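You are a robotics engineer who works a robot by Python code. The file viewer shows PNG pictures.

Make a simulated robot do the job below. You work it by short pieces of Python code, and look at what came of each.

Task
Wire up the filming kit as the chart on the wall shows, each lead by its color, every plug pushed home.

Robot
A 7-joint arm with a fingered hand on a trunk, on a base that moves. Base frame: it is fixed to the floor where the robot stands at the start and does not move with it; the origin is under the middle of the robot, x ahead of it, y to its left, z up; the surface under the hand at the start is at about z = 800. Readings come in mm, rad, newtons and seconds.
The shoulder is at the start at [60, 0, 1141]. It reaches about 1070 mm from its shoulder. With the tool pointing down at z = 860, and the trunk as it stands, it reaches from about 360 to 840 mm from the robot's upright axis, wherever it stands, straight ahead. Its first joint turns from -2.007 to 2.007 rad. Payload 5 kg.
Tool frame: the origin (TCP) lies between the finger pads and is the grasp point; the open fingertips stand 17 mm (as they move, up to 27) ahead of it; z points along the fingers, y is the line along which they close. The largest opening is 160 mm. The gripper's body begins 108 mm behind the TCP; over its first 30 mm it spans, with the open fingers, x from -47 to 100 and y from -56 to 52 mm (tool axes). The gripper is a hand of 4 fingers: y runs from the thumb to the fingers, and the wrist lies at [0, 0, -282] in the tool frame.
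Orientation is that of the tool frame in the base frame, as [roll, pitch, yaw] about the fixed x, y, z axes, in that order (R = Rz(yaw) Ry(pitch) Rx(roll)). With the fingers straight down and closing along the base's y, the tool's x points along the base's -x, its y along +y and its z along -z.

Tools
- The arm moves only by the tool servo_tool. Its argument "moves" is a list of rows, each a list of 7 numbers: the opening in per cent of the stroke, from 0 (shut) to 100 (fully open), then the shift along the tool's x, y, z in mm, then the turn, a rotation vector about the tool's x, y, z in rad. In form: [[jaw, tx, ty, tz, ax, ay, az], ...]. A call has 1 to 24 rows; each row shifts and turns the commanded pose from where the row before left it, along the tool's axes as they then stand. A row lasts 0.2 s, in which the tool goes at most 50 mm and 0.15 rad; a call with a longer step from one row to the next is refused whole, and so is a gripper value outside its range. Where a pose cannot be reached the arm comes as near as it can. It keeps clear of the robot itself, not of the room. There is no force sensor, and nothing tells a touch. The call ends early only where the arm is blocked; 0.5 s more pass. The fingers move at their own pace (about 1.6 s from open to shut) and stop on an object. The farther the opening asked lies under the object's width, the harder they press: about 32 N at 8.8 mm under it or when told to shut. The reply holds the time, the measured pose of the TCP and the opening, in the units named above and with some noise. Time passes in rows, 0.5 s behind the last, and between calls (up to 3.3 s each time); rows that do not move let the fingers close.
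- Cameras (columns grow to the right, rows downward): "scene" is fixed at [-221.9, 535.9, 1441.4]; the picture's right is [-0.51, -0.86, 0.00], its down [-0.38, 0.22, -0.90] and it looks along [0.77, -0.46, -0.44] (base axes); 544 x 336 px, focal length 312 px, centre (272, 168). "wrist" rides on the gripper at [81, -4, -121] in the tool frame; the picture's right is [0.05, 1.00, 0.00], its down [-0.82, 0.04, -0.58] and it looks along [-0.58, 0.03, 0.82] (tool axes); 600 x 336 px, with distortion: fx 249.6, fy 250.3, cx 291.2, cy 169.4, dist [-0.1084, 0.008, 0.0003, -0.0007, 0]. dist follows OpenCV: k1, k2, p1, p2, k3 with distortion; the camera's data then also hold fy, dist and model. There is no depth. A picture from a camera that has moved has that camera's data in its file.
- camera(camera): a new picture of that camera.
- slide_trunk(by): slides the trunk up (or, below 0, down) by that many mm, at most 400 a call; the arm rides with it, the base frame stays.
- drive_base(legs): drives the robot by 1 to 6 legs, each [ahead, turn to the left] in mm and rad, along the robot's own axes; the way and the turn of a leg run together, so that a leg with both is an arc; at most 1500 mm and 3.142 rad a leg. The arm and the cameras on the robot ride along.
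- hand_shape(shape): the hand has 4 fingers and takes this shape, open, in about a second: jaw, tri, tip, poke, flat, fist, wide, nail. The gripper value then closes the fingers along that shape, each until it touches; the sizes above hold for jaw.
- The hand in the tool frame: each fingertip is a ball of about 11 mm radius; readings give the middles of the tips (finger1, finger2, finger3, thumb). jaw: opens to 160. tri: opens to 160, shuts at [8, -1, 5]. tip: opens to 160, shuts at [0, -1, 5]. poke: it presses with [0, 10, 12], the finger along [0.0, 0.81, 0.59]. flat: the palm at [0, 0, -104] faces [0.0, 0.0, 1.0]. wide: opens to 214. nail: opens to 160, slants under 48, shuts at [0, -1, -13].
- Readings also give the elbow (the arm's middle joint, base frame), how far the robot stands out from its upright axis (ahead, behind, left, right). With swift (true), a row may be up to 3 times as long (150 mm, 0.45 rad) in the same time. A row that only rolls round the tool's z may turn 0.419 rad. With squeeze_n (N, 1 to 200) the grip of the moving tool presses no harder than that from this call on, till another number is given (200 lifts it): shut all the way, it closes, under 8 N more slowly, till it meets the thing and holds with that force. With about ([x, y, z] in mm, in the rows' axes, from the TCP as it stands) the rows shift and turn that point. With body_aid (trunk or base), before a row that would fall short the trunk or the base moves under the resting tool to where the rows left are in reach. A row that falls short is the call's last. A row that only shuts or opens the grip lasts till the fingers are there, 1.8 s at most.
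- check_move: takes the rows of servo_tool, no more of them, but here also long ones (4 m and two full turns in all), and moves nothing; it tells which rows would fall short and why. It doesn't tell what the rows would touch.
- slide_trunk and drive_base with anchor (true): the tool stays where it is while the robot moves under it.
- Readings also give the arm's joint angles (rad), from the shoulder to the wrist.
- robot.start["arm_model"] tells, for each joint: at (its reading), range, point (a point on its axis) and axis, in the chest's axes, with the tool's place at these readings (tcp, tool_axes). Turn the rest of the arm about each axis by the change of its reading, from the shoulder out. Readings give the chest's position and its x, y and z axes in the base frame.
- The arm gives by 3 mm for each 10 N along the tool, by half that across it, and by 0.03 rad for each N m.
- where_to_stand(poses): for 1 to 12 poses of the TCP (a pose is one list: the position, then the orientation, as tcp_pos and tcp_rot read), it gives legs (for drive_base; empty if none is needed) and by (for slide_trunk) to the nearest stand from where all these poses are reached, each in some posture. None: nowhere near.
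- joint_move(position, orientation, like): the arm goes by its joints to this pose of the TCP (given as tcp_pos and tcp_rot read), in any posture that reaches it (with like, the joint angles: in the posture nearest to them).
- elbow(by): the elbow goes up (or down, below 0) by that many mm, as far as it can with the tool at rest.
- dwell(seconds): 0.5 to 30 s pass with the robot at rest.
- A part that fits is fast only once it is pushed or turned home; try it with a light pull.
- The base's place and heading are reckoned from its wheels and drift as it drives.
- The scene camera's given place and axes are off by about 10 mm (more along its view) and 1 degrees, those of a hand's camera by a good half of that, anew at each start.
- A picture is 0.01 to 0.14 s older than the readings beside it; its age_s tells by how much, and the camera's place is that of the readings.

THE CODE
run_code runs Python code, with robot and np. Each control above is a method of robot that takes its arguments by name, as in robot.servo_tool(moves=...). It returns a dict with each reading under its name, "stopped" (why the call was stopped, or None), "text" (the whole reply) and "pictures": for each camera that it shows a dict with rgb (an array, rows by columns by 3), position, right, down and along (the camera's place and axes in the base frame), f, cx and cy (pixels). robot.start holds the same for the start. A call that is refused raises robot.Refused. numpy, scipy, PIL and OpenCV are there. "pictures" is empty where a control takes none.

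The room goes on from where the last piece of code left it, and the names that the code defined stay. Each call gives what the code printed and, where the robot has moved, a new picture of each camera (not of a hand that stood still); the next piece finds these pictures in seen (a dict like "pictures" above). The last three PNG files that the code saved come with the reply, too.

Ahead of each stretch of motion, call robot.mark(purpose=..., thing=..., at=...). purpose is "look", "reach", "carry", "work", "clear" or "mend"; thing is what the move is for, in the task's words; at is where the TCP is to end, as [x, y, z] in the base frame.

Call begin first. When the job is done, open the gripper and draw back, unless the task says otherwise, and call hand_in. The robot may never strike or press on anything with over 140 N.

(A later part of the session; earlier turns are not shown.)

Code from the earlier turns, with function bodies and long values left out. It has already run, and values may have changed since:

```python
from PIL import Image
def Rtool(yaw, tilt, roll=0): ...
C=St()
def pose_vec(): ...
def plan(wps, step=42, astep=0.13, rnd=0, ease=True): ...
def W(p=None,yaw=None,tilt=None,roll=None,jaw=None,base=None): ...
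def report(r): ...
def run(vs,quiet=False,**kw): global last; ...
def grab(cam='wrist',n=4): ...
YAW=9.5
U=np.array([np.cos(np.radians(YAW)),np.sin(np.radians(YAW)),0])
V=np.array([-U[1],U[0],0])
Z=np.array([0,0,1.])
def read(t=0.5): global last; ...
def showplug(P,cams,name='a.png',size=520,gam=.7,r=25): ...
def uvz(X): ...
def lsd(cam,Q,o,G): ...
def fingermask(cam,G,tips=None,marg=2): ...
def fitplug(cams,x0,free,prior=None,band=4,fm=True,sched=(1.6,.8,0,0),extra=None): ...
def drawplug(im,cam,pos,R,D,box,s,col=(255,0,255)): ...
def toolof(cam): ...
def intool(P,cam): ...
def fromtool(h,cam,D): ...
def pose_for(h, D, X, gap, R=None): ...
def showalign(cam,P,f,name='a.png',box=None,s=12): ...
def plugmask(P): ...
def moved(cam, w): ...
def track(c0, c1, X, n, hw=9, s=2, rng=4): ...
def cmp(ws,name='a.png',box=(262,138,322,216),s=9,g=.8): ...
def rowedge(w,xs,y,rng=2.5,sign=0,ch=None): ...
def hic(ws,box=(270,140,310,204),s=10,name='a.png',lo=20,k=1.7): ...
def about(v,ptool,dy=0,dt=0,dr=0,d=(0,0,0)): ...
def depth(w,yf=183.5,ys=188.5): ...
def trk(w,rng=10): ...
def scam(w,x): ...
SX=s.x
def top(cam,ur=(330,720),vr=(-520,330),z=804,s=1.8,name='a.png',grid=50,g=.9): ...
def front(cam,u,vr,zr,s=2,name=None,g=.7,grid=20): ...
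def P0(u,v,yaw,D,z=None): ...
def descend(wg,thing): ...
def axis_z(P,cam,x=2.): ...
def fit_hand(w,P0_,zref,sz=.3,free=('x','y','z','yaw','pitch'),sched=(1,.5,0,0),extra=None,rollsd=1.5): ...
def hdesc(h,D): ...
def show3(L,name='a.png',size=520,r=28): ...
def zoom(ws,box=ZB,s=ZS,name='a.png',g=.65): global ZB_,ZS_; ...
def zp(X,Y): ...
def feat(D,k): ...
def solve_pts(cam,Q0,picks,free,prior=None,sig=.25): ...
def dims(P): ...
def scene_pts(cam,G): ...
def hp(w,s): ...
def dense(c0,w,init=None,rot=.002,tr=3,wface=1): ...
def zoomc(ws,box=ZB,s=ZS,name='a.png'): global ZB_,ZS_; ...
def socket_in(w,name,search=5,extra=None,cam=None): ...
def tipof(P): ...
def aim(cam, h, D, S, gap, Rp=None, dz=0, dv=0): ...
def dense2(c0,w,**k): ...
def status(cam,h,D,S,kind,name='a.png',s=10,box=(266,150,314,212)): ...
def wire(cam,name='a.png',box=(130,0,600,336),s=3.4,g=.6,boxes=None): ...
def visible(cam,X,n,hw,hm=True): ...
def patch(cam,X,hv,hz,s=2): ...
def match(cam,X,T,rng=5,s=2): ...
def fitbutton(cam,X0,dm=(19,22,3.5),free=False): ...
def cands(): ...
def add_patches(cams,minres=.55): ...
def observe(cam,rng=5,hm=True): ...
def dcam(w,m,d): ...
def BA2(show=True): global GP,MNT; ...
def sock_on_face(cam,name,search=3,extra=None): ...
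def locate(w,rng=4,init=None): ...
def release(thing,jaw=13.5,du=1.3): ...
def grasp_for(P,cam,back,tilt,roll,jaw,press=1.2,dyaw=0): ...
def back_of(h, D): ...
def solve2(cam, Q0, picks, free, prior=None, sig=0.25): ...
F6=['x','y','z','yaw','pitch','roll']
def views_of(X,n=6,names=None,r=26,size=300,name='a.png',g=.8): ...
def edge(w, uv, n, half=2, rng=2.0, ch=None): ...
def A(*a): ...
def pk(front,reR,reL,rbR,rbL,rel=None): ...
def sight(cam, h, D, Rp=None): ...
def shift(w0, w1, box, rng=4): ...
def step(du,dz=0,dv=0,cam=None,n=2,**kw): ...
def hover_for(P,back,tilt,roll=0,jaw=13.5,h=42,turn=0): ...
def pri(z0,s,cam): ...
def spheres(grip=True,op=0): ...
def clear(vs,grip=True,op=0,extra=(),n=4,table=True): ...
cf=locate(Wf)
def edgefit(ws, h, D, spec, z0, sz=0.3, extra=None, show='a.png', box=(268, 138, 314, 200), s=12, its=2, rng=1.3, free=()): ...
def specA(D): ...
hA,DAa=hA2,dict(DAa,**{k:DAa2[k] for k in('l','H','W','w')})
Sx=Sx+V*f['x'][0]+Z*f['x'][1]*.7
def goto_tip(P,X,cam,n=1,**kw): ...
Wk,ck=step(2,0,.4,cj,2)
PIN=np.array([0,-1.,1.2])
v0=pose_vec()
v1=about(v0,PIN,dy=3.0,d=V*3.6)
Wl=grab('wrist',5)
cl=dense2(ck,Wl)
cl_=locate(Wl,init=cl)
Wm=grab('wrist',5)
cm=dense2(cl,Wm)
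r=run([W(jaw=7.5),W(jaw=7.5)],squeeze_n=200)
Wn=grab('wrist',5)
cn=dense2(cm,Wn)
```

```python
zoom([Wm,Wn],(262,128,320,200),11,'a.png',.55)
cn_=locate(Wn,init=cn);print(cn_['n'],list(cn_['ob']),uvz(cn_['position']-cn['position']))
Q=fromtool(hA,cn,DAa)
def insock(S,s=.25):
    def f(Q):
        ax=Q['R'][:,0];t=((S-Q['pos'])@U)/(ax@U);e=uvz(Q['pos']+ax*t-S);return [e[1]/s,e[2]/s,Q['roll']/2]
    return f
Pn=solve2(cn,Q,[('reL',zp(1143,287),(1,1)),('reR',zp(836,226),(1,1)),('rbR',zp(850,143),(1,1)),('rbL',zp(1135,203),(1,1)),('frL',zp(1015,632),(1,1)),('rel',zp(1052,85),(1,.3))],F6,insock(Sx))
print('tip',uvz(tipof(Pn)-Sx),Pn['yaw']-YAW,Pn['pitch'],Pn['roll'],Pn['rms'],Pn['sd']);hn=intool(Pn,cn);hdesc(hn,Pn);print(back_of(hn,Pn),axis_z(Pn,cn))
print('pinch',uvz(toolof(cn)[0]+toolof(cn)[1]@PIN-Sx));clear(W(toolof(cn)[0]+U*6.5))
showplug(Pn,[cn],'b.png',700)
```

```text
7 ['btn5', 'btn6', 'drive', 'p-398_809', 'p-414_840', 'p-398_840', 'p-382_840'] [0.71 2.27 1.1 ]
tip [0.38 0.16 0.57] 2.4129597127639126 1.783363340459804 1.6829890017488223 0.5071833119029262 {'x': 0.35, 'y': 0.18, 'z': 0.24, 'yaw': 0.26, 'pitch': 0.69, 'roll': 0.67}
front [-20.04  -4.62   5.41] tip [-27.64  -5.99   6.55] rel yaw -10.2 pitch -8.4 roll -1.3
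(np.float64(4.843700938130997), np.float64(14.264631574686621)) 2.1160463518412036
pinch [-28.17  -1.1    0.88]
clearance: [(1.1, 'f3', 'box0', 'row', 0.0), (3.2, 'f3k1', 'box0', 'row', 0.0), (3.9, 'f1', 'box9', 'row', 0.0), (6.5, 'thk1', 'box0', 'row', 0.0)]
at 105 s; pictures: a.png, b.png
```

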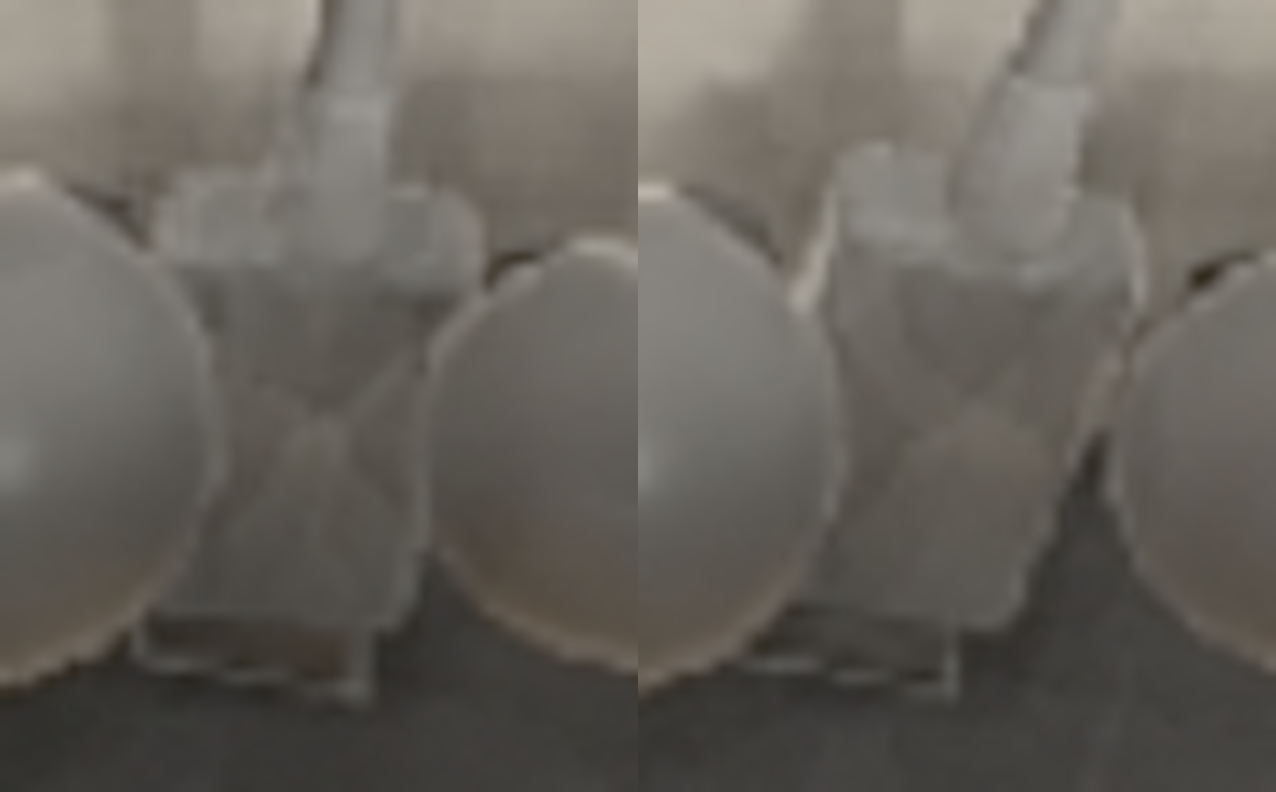

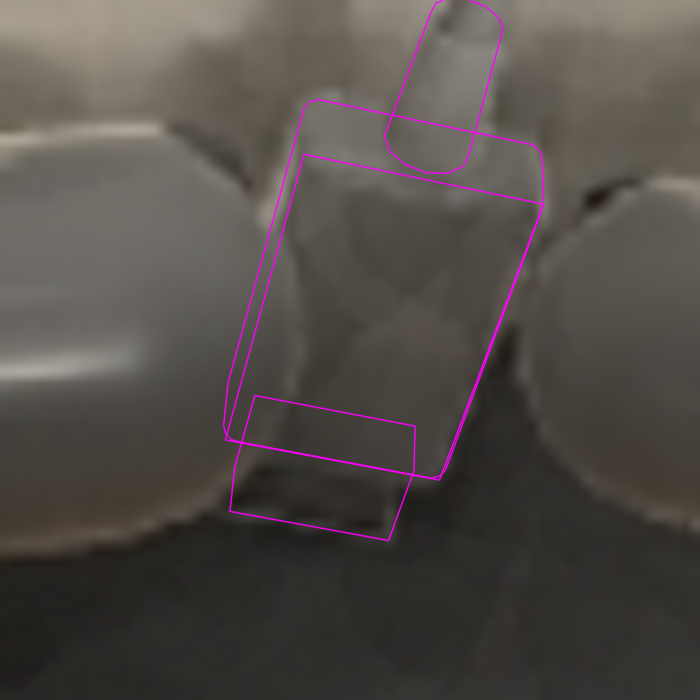

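```python
v1=about(pose_vec(),PIN,dy=1.0,d=V*1.0-Z*1.0);v1[6]=0
r=run([W(v1[:3],base=v1,jaw=7.5),v1,v1],squeeze_n=200);print(r['fingertips'])
Wo=grab('wrist',5);co=dense2(cn,Wo);print(co['dev'],co['drot'],co['q'],uvz(toolof(co)[0]-toolof(cn)[0]))
Wp,cp=step(6,0,.6,co,3)
zoom([Wn,Wo,Wp],(265,128,317,200),9,'a.png',.55)
```

```text
t 106.3 tcp [661.3, -148.0, 825.0] err [-0.75 -0.43  1.09] roterr(mrad) [-3.  4.  1.] w 0.0 stop None
[[29.6, 119.6, -11.1], [0.1, 7.6, -12.9], [-29.8, 122.4, -11.2], [-0.1, -12.3, -12.2]]
[0.57 0.19 0.49] [ 0.53  0.47 -2.09] 0.509265661239624 [ 0.59  1.16 -0.51]
moved [ 5.8   0.52 -0.54] dev [-0.2  -0.08 -0.54] drot [ 0.73 -0.61  0.43] q 0.75 w 0.0 [[29.2, 100.7, 1.3], [0.3, 6.4, -13.2], [-30.1, 107.1, -0.8], [0.5, -10.9, -14.3]]
at 107 s; pictures: scene, wrist, a.png
```

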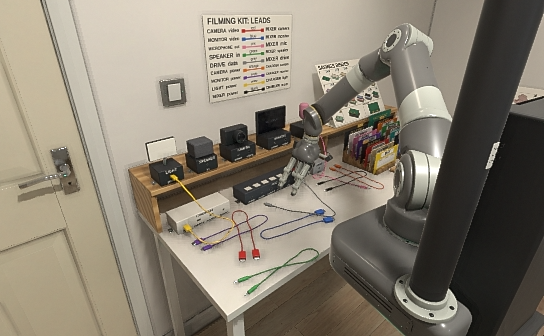

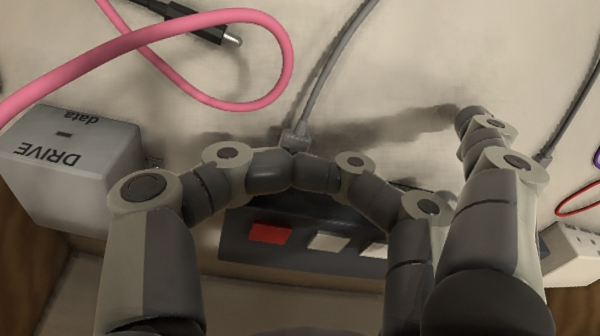

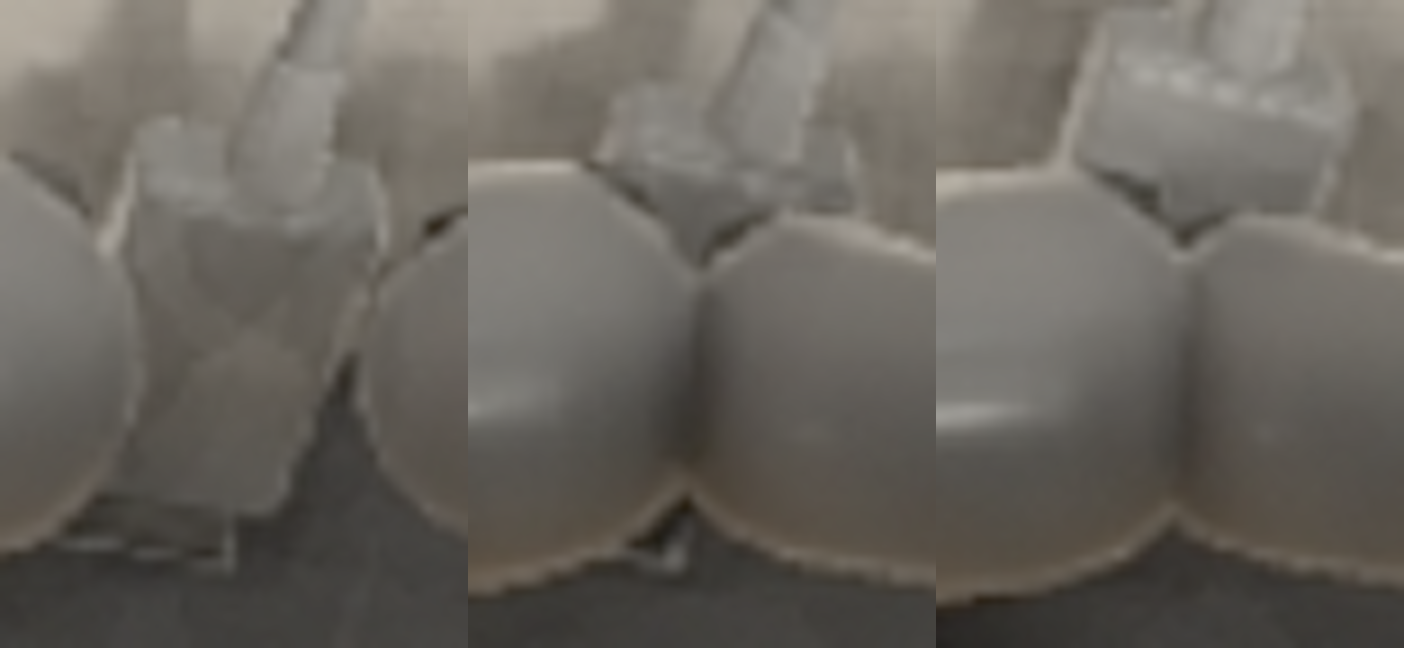

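```python
robot.mark(purpose='mend',thing='grey lead, USB-A plug: grip behind it',at=list((C.p-U*18-Z*8).round()))
v0=pose_vec();v1=about(v0,PIN,dy=-8,dr=5,d=-U*17+V*.2);v1[6]=14
r=run([W(jaw=14),W(jaw=14)],quiet=True);print(r['gripper_width'])
r=run(plan([v1],step=8,astep=.07));print(r['fingertips'])
Wq=grab('wrist',5);cq=locate(Wq);print(cq['n'],list(cq['ob']),cq['sd'],uvz(toolof(cq)[0]-Wq['cmd'][:3]))
cq2=dense2(cf,Wq);print(uvz(cq2['position']-cq['position']),cq2['q'])
zoom([Wn,Wq],(262,135,324,215),10,'a.png',.55)
```

```text
22.5
t 109.9 tcp [651.3, -147.6, 823.8] err [ 0.08  1.03 -0.19] roterr(mrad) [-5.  1.  3.] w 22.5 stop None
[[29.7, 124.6, -14.9], [0.2, 20.8, -11.7], [-30.0, 124.3, -15.0], [0.1, -23.4, -13.7]]
3 ['btn5', 'btn6', 'p-398_840'] [0.26 0.18 0.21] [ 0.09 -0.68  0.07]
[-0.21 -0.24 -0.27] 0.6875534057617188
at 110 s; pictures: scene, wrist, a.png
```

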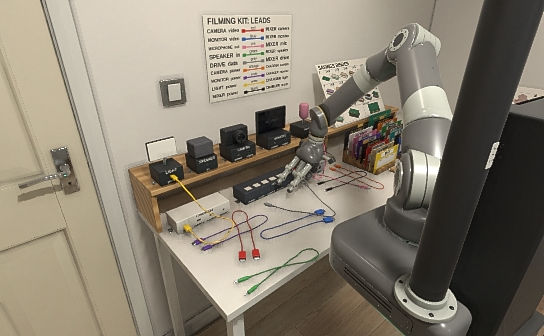

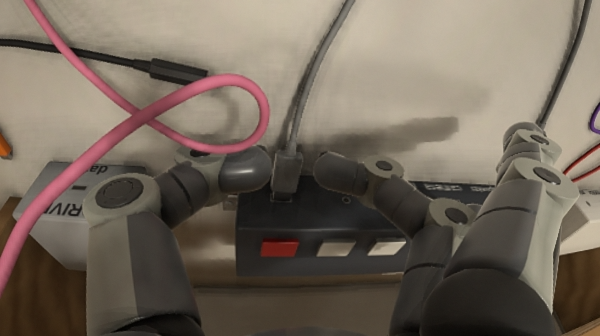

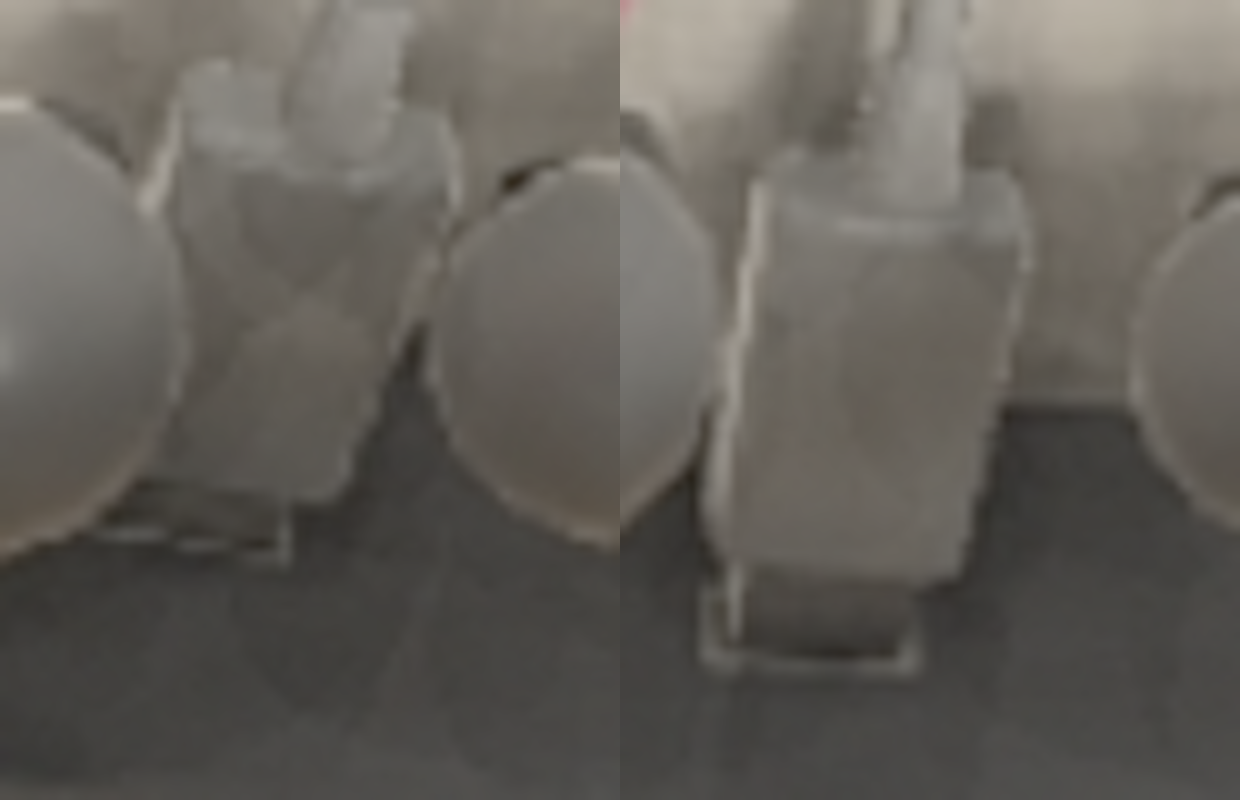

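```python
Pq=solve2(cq,dict(Pn),[('reL',zp(1023,238),(1,1)),('reR',zp(760,210),(1,1)),('rbR',zp(775,150),(.5,1)),('rbL',zp(1015,175),(.5,1)),('frL',zp(957,582),(1,1)),('frR',zp(728,563),(.5,1)),('rel',zp(937,62),(1,.3))],F6,insock(Sx))
print('tip',uvz(tipof(Pq)-Sx),Pq['yaw']-YAW,Pq['pitch'],Pq['roll'],Pq['rms'],Pq['sd'])
print('rear',uvz(Pq['pos']-Pq['R'][:,0]*Pq['L']-Sx))
showplug(Pq,[cq],'b.png',800)
```

```text
tip [-0.33  0.41  0.48] -1.6285018744215352 12.033270693845626 1.709891437397917 0.6075282405313676 {'x': 0.33, 'y': 0.16, 'z': 0.21, 'yaw': 0.28, 'pitch': 0.76, 'roll': 0.78}
rear [-34.65   1.38  -6.84]
at 110 s; pictures: b.png
```

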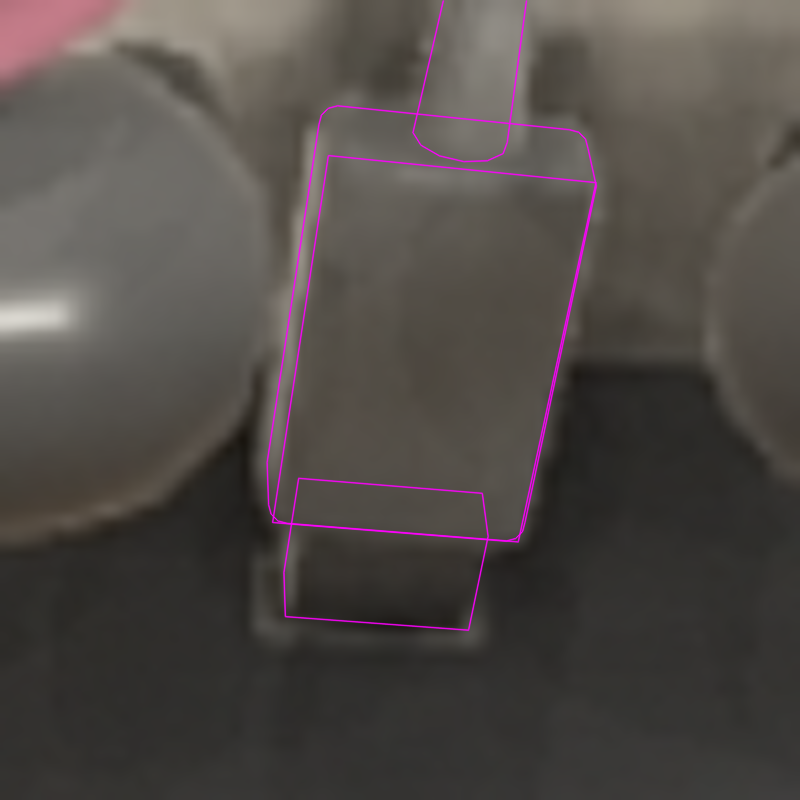

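```python
BL=np.array([0,-1.5,-12.4])
def place(cam,ptool,X,yaw=None,tilt=None,roll=None,jaw=None):
    # commanded pose that brings a tool point to X, given a solved camera
    v=W(None,yaw,tilt,roll,jaw);pt,Rt=toolof(cam);c=cam['cmd'];dR=Rt@Rtool(*c[3:6]).T
    v[:3]=X-dR@Rtool(*v[3:6])@ptool-(pt-c[:3]);return v
pt,Rt=toolof(cq);print('ball line now',uvz(pt+Rt@BL-Sx),pose_vec())
Xg=Pq['pos']-Pq['R'][:,0]*(Pq['L']+10.5)+Z*1.5;print(uvz(Xg-Sx))
wg=place(cq,BL,Xg,roll=8);clear(wg,grip=False,op=6)
mid=W(wg[:3]+Z*9-U*1,base=wg)
r=run([W((C.p+mid[:3])/2,base=mid),mid,W(wg[:3]+Z*3,base=wg),wg])
Wr=grab('wrist',5);cr=locate(Wr);print(cr['n'],cr['sd']);cr2=dense2(cq,Wr);print(uvz(cr2['position']-cr['position']),cr2['q'])
pt,Rt=toolof(cr2);print('ball line - goal',uvz(pt+Rt@BL-Xg))
showplug(Pq,[cr2],'b.png',800,r=30)
```

```text
ball line now [-40.    -0.28  12.36] [ 651.22 -148.63  823.99   14.59   10.38    5.92   14.  ]
[-44.91   1.67  -7.53]
clearance: [(-1.8, 'th', 'box9', 'row', 0.0), (2.4, 'thk1', 'box9', 'row', 0.0), (4.2, 'f2', 'box9', 'row', 0.0), (13.8, 'f2k1', 'box9', 'row', 0.0)]
t 111.1 tcp [644.9, -148.0, 804.7] err [-1.04 -0.9   0.49] roterr(mrad) [-2.  2.  5.] w 22.5 stop None
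3 [0.26 0.18 0.18]
[0.65 0.33 0.13] 1.0767117738723755
ball line - goal [-0.87 -0.84 -0.16]
at 111 s; pictures: scene, wrist, b.png
```

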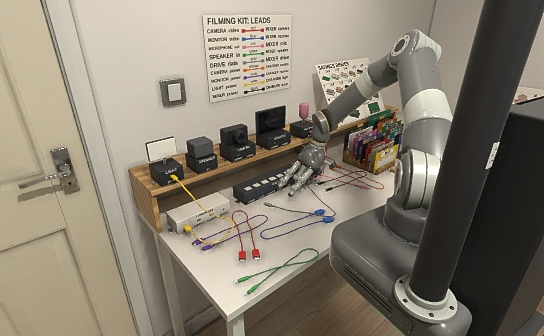

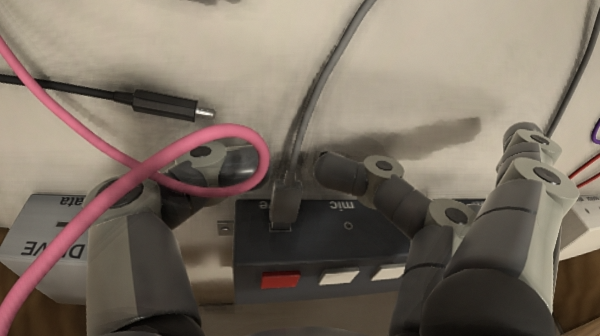

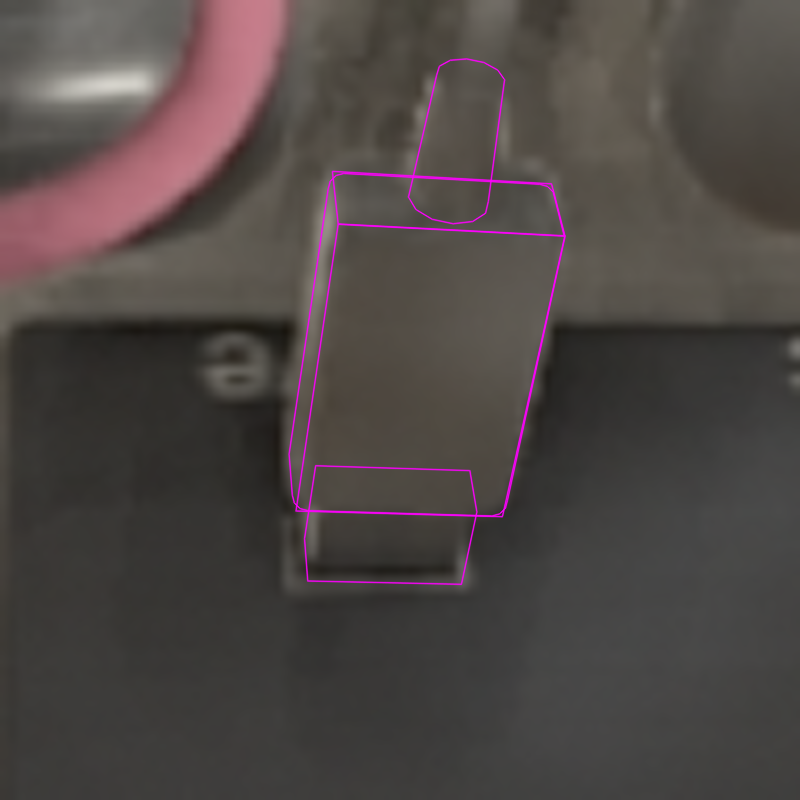

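```python
p1=C.p+U*1.2+V*.9
r=run([W(p1),W(p1,jaw=0),W(p1,jaw=0)],squeeze_n=10);print(r['fingertips'])
Ws=grab('wrist',5);cs=dense2(cr2,Ws);print(cs['dev'],cs['q'])
zoom([Wr,Ws],(255,135,325,240),8,'a.png',.5)
```

```text
t 112.8 tcp [646.4, -146.7, 803.7] err [-0.57 -0.69 -0.51] roterr(mrad) [-2.  2.  3.] w 2.7 stop None
[[29.8, 117.3, -7.9], [-0.2, 8.3, -14.1], [-29.8, 116.4, -7.2], [-0.6, -14.1, -14.6]]
[-0.89  0.03  0.69] 0.3174014687538147
at 113 s; pictures: scene, wrist, a.png
```

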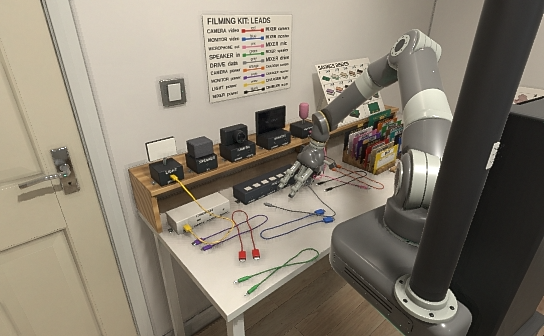

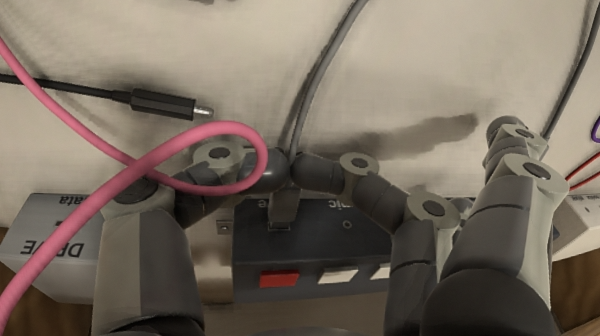

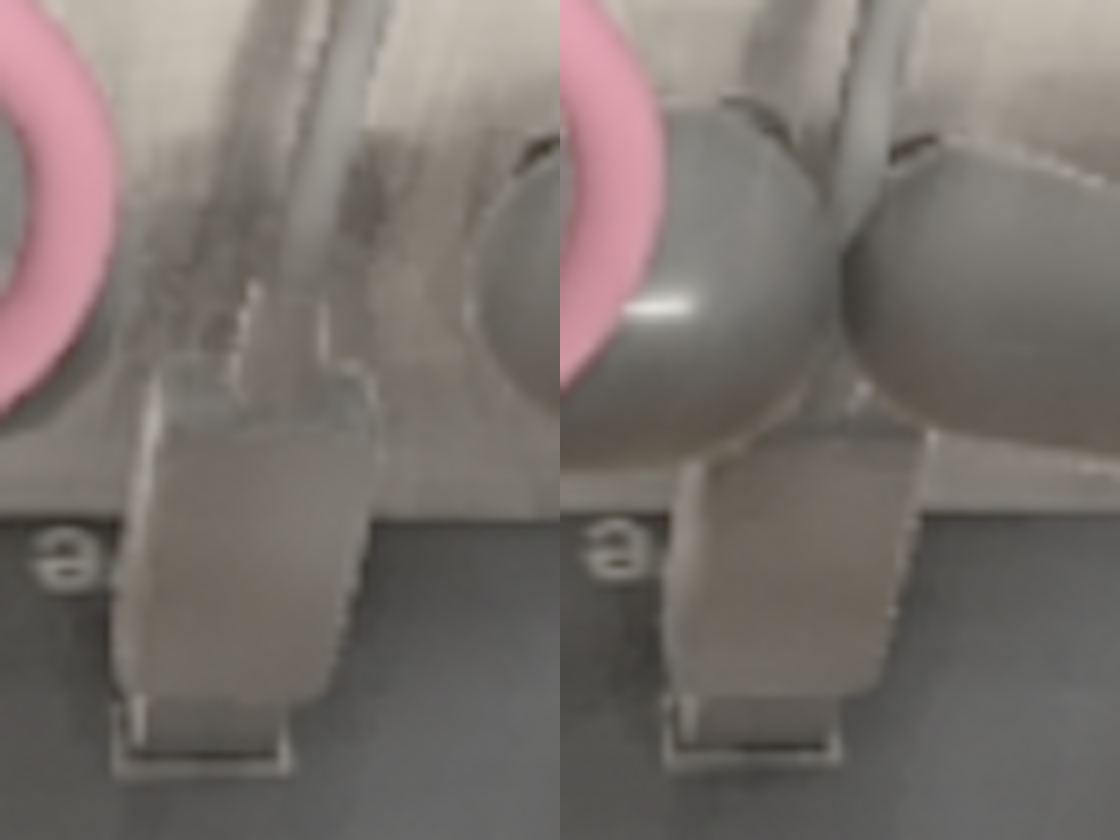

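```python
robot.mark(purpose='work',thing='grey lead, USB-A plug into MIXER drive',at=list((C.p+U*10+Z*7).round()))
p0=C.p.copy();r=run([W(p0+U*.8+Z*1.5),W(p0+U*1.2+Z*4.5)],squeeze_n=200);print(r['fingertips'])
Wt=grab('wrist',5);ct=dense2(cs,Wt);print(ct['dev'],ct['q'])
pt,Rt=toolof(ct);print('ball line',uvz(pt+Rt@[0,-2.5,-14.3]-Sx))
zoom([Ws,Wt],(255,135,325,240),8,'a.png',.5)
```

```text
t 113.7 tcp [645.1, -146.2, 807.7] err [-3.06 -0.39 -1.01] roterr(mrad) [-1.  2.  1.] w 0.0 stop None
[[29.9, 95.8, 4.6], [0.2, 5.3, -14.1], [-29.6, 96.6, 2.7], [0.1, -11.2, -15.0]]
[-1.61  0.39 -0.96] 0.5240347385406494
ball line [-46.1    0.86  -1.75]
at 114 s; pictures: scene, wrist, a.png
```

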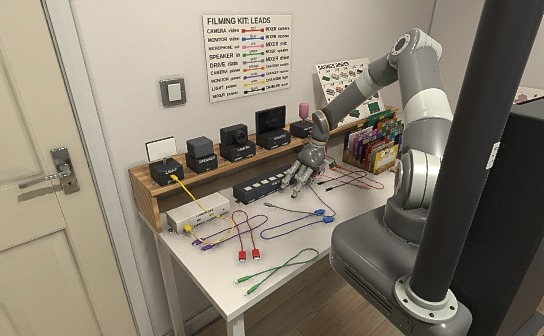

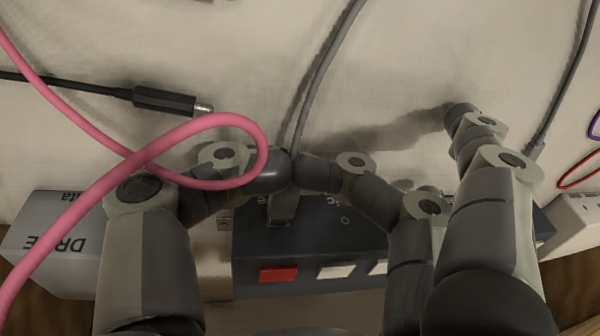

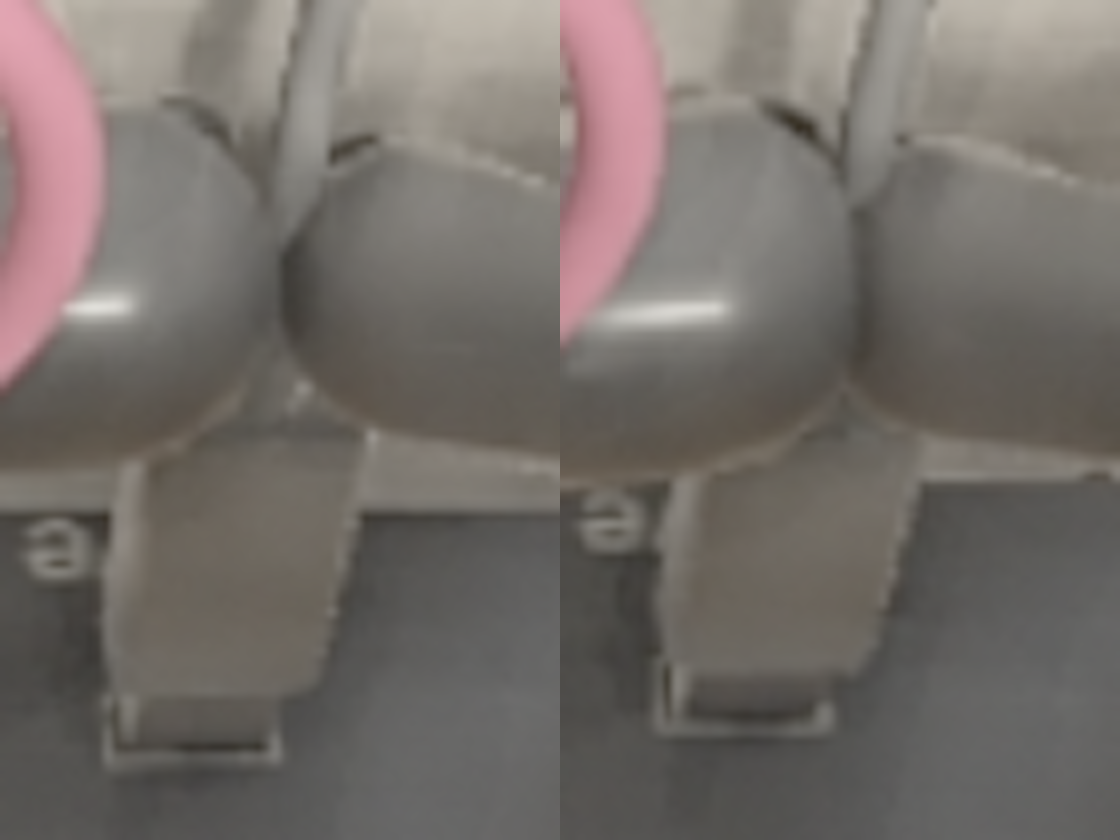

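```python
p0=C.p.copy();r=run([W(p0+U*.2+Z*3-V*.6),W(p0+U*.8+Z*4.2-V*1.0),W(p0+U*2.5+Z*4.2-V*1),W(p0+U*4.5+Z*4.2-V*1)]);print(r['fingertips'])
Wu=grab('wrist',5);cu=dense2(ct,Wu);print(cu['dev'],cu['q'])
pt,Rt=toolof(cu);print('ball line',uvz(pt+Rt@[0,-2.5,-14.3]-Sx));clear(W(pt))
zoom([Wt,Wu],(255,135,325,240),8,'a.png',.5)
```

```text
t 114.8 tcp [648.1, -147.4, 812.5] err [-4.66 -1.35 -0.41] roterr(mrad) [-1.  3.  1.] w 0.0 stop None
[[29.5, 95.6, 5.7], [0.2, 5.3, -14.1], [-29.5, 94.8, 4.3], [0.1, -11.2, -15.0]]
[-2.   -0.02  0.43] 0.6136419773101807
ball line [-43.61  -0.17   2.87]
clearance: [(2.8, 'f1', 'box9', 'row', 0.0), (7.8, 'th', 'box9', 'row', 0.0), (8.5, 'f3', 'box0', 'row', 0.0), (10.6, 'f3k1', 'box0', 'row', 0.0)]
at 115 s; pictures: scene, wrist, a.png
```

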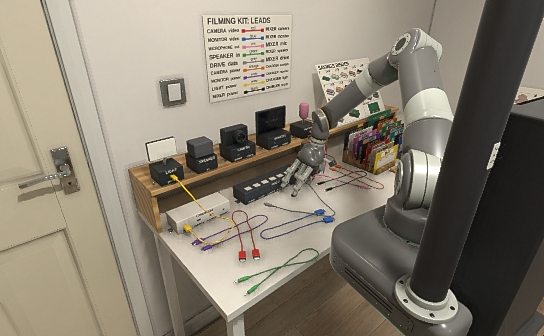

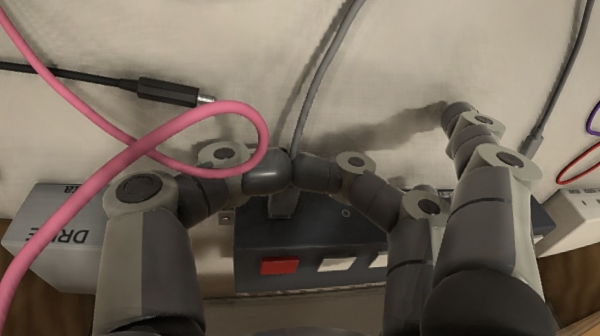

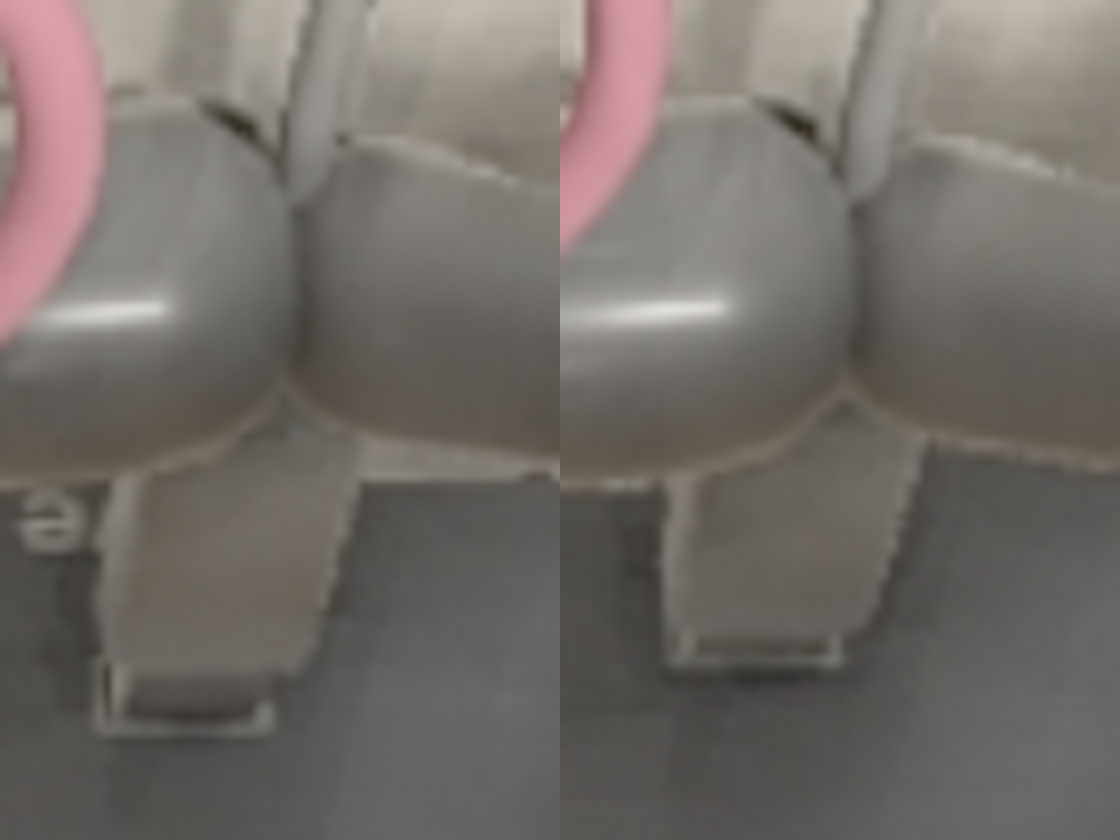

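```python
Wv,cv_=step(6,0,0,cu,3);report(last)
pt,Rt=toolof(cv_);print('ball line',uvz(pt+Rt@[0,-2.5,-14.3]-Sx));clear(W(pt))
zoom([Wu,Wv],(255,135,325,240),8,'a.png',.5)
```

```text
moved [ 5.06 -0.5   0.31] dev [-0.94 -0.5   0.31] drot [-0.08 -0.5  -2.13] q 0.60 w 0.0 [[29.5, 95.6, 5.7], [0.2, 5.3, -14.1], [-29.5, 94.8, 4.3], [0.1, -11.2, -15.0]]
t 115.6 tcp [653.7, -147.6, 813.4] err [-4.98 -2.54  0.49] roterr(mrad) [-1.  3. -1.] w 0.0 stop None
ball line [-38.56  -0.66   3.18]
clearance: [(3.1, 'f1', 'box9', 'row', 0.0), (3.4, 'f3', 'box0', 'row', 0.0), (5.7, 'f3k1', 'box0', 'row', 0.0), (8.1, 'th', 'box9', 'row', 0.0)]
at 116 s; pictures: scene, wrist, a.png
```

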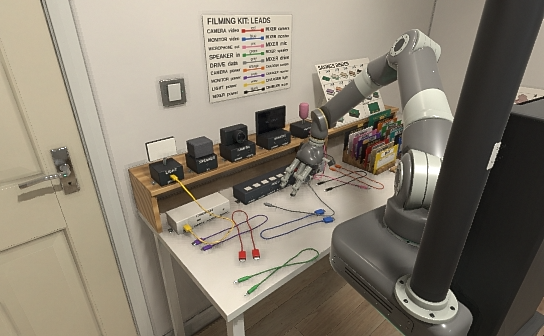

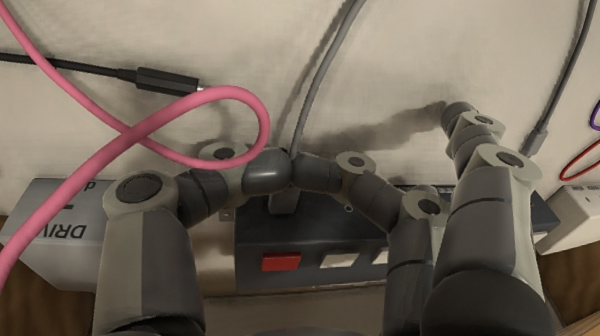

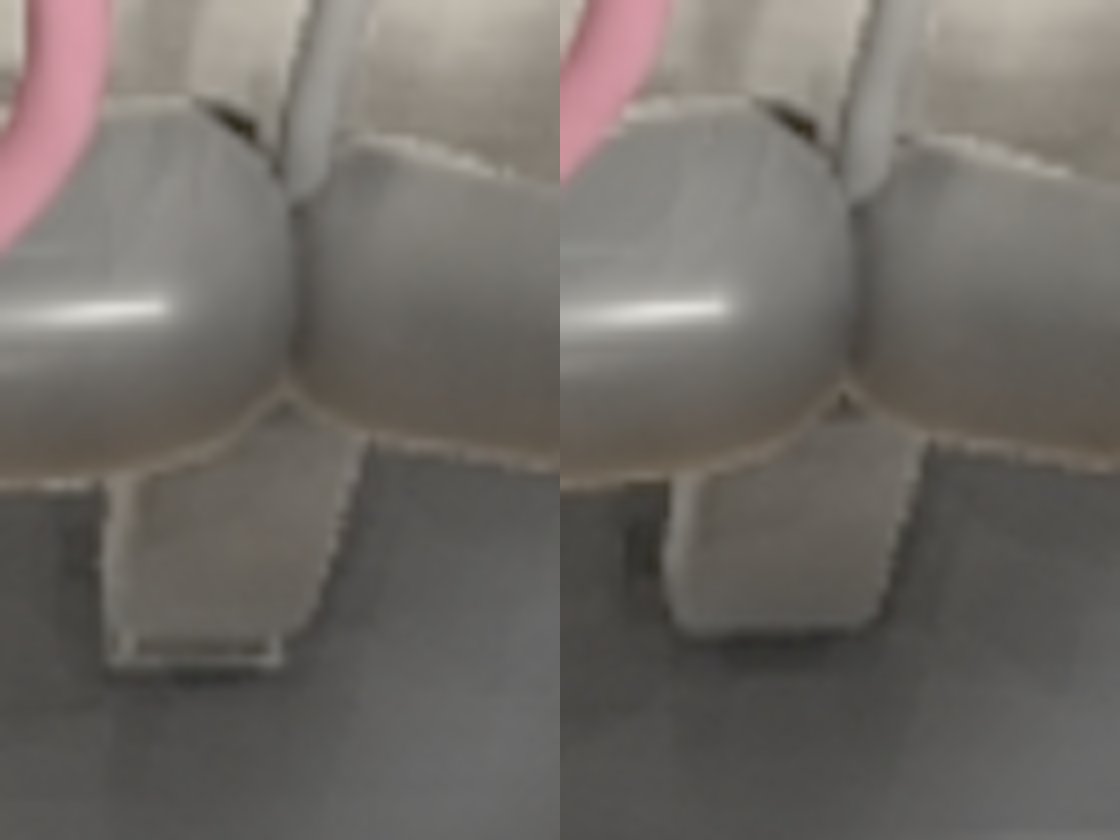

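```python
Ww,cw=step(2.5,0,-.4,cv_,2);report(last)
pt,Rt=toolof(cw);print('ball line',uvz(pt+Rt@[0,-2.5,-14.3]-Sx));clear(W(pt))
print(shift(Wv,Ww,(268,196,296,218)))
```

```text
moved [ 0.53 -0.75 -0.54] dev [-1.97 -0.35 -0.54] drot [ 0.85  1.42 -1.78] q 0.35 w 0.0 [[29.5, 95.6, 5.7], [0.2, 5.3, -14.1], [-29.5, 94.8, 4.3], [0.1, -11.2, -15.0]]
t 116.2 tcp [653.4, -148.6, 814.3] err [-7.81 -3.55  1.39] roterr(mrad) [ 2.  4. -2.] w 0.0 stop None
ball line [-38.02  -1.42   2.64]
clearance: [(2.6, 'f1', 'box9', 'row', 0.0), (2.9, 'f3', 'box0', 'row', 0.0), (5.0, 'f3k1', 'box0', 'row', 0.0), (7.6, 'th', 'box9', 'row', 0.0)]
(array([1.01, 0.17]), np.float32(0.985))
at 116 s; pictures: scene, wrist
```

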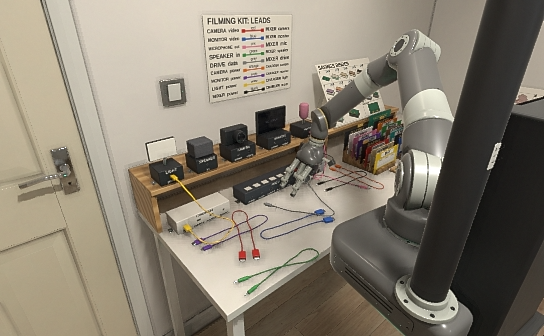

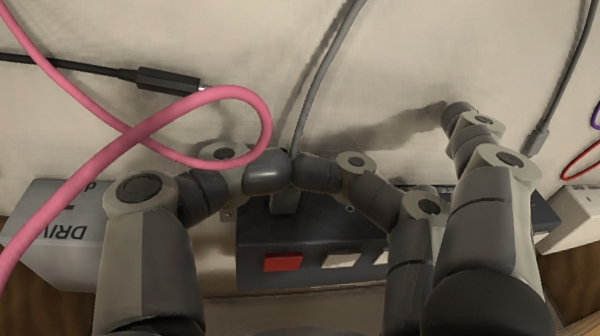

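```python
Wx,cx=step(-9.6,0,-1.5,cw,3);report(last)
zoom([Ww,Wx],(255,135,325,240),8,'a.png',.5)
S6=grab('scene',6);top(scam(S6,SX),name='t.png')
```

```text
moved [-1.6   0.21  1.15] dev [8.   1.71 1.15] drot [-1.15 -3.55 -0.41] q 0.43 w 0.0 [[29.5, 95.6, 5.7], [0.2, 5.3, -14.1], [-29.5, 94.8, 4.3], [0.1, -11.2, -15.0]]
t 117.0 tcp [651.8, -148.1, 814.7] err [-0.19  0.01  1.79] roterr(mrad) [-1.  2.  0.] w 0.0 stop None
at 117 s; pictures: scene, wrist, a.png, t.png
```

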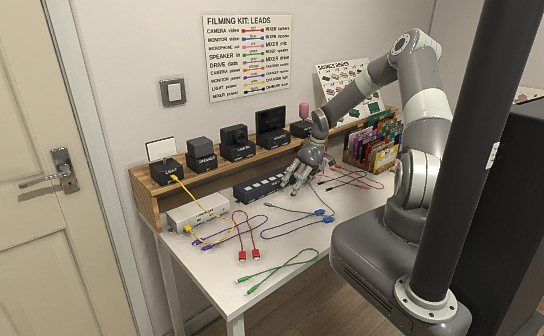

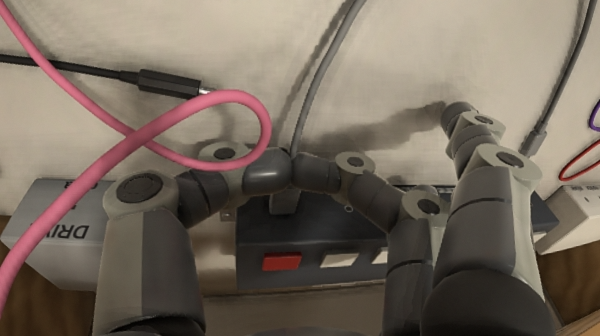

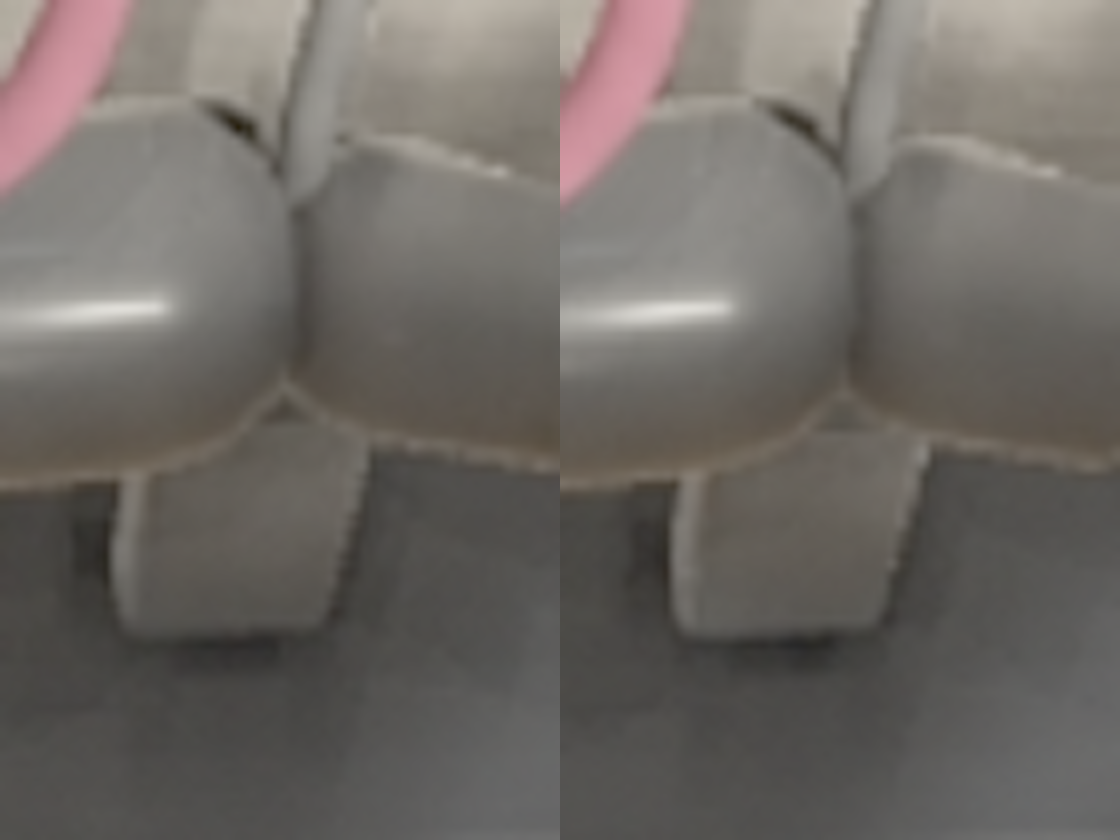

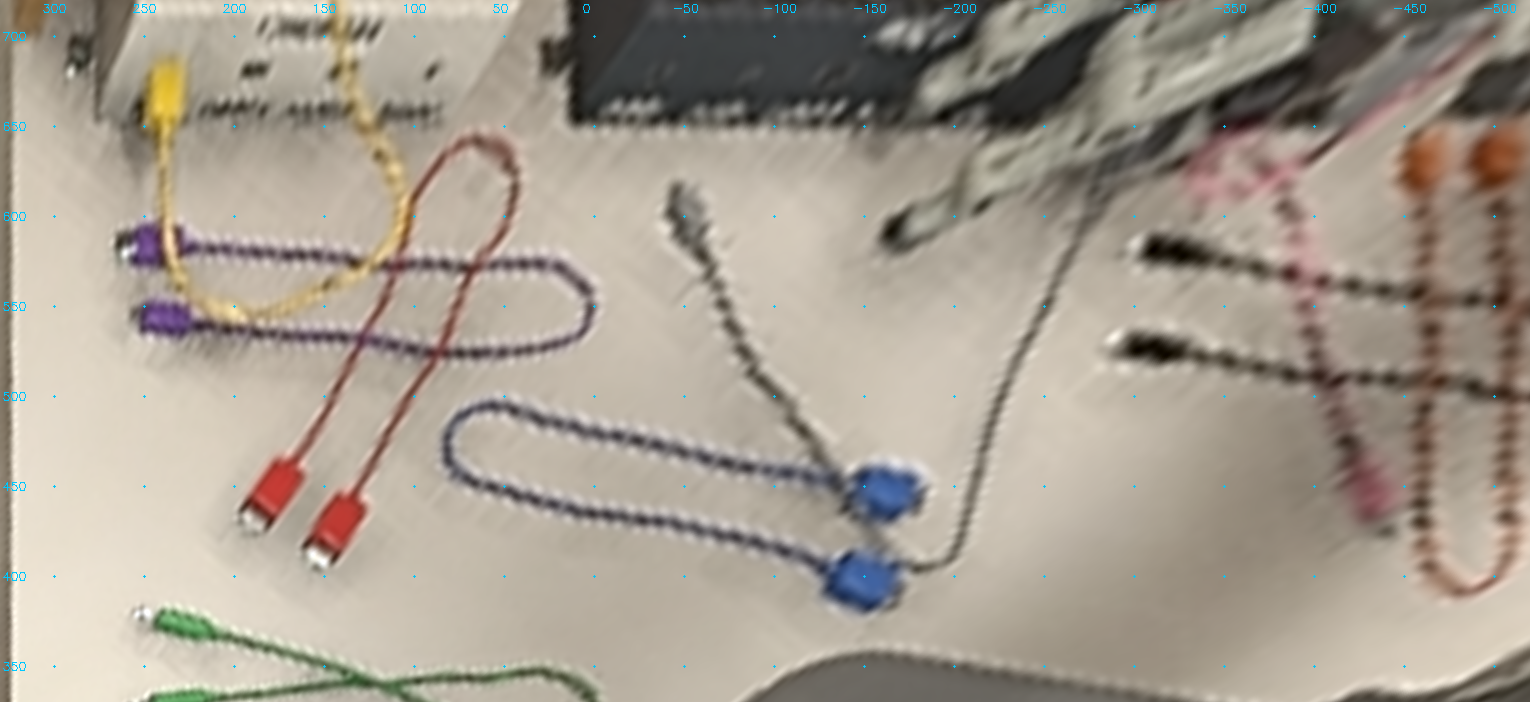

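```python
Wy,cy=step(-2,0,0,cx,1);report(last)
print(shift(Wx,Wy,(268,200,296,218)),shift(Wx,Wy,(255,248,305,275)))
scm=scam(S6,SX)
im=top(scm,(560,640),(-100,0),804,8,name=None,grid=20);im0=top(cq,(560,640),(-100,0),804,8,name=None,grid=20)
Image.fromarray(np.hstack([im,im0])).save('b.png')
zoom([Wx,Wy],(255,135,325,240),8,'a.png',.5)
```

```text
moved [-2.53 -0.34  0.42] dev [-0.53 -0.34  0.42] drot [-0.24  0.58 -0.13] q 0.49 w 0.0 [[29.5, 95.6, 5.7], [-0.4, 3.7, -14.3], [-29.5, 94.8, 4.3], [0.1, -11.1, -15.2]]
t 117.6 tcp [650.7, -149.3, 814.8] err [ 0.68 -0.86  1.89] roterr(mrad) [-3.  2. -0.] w 0.0 stop None
(array([0.36, 2.05]), np.float32(0.903)) (array([0.26, 1.04]), np.float32(0.995))
at 118 s; pictures: scene, wrist, b.png, a.png
```

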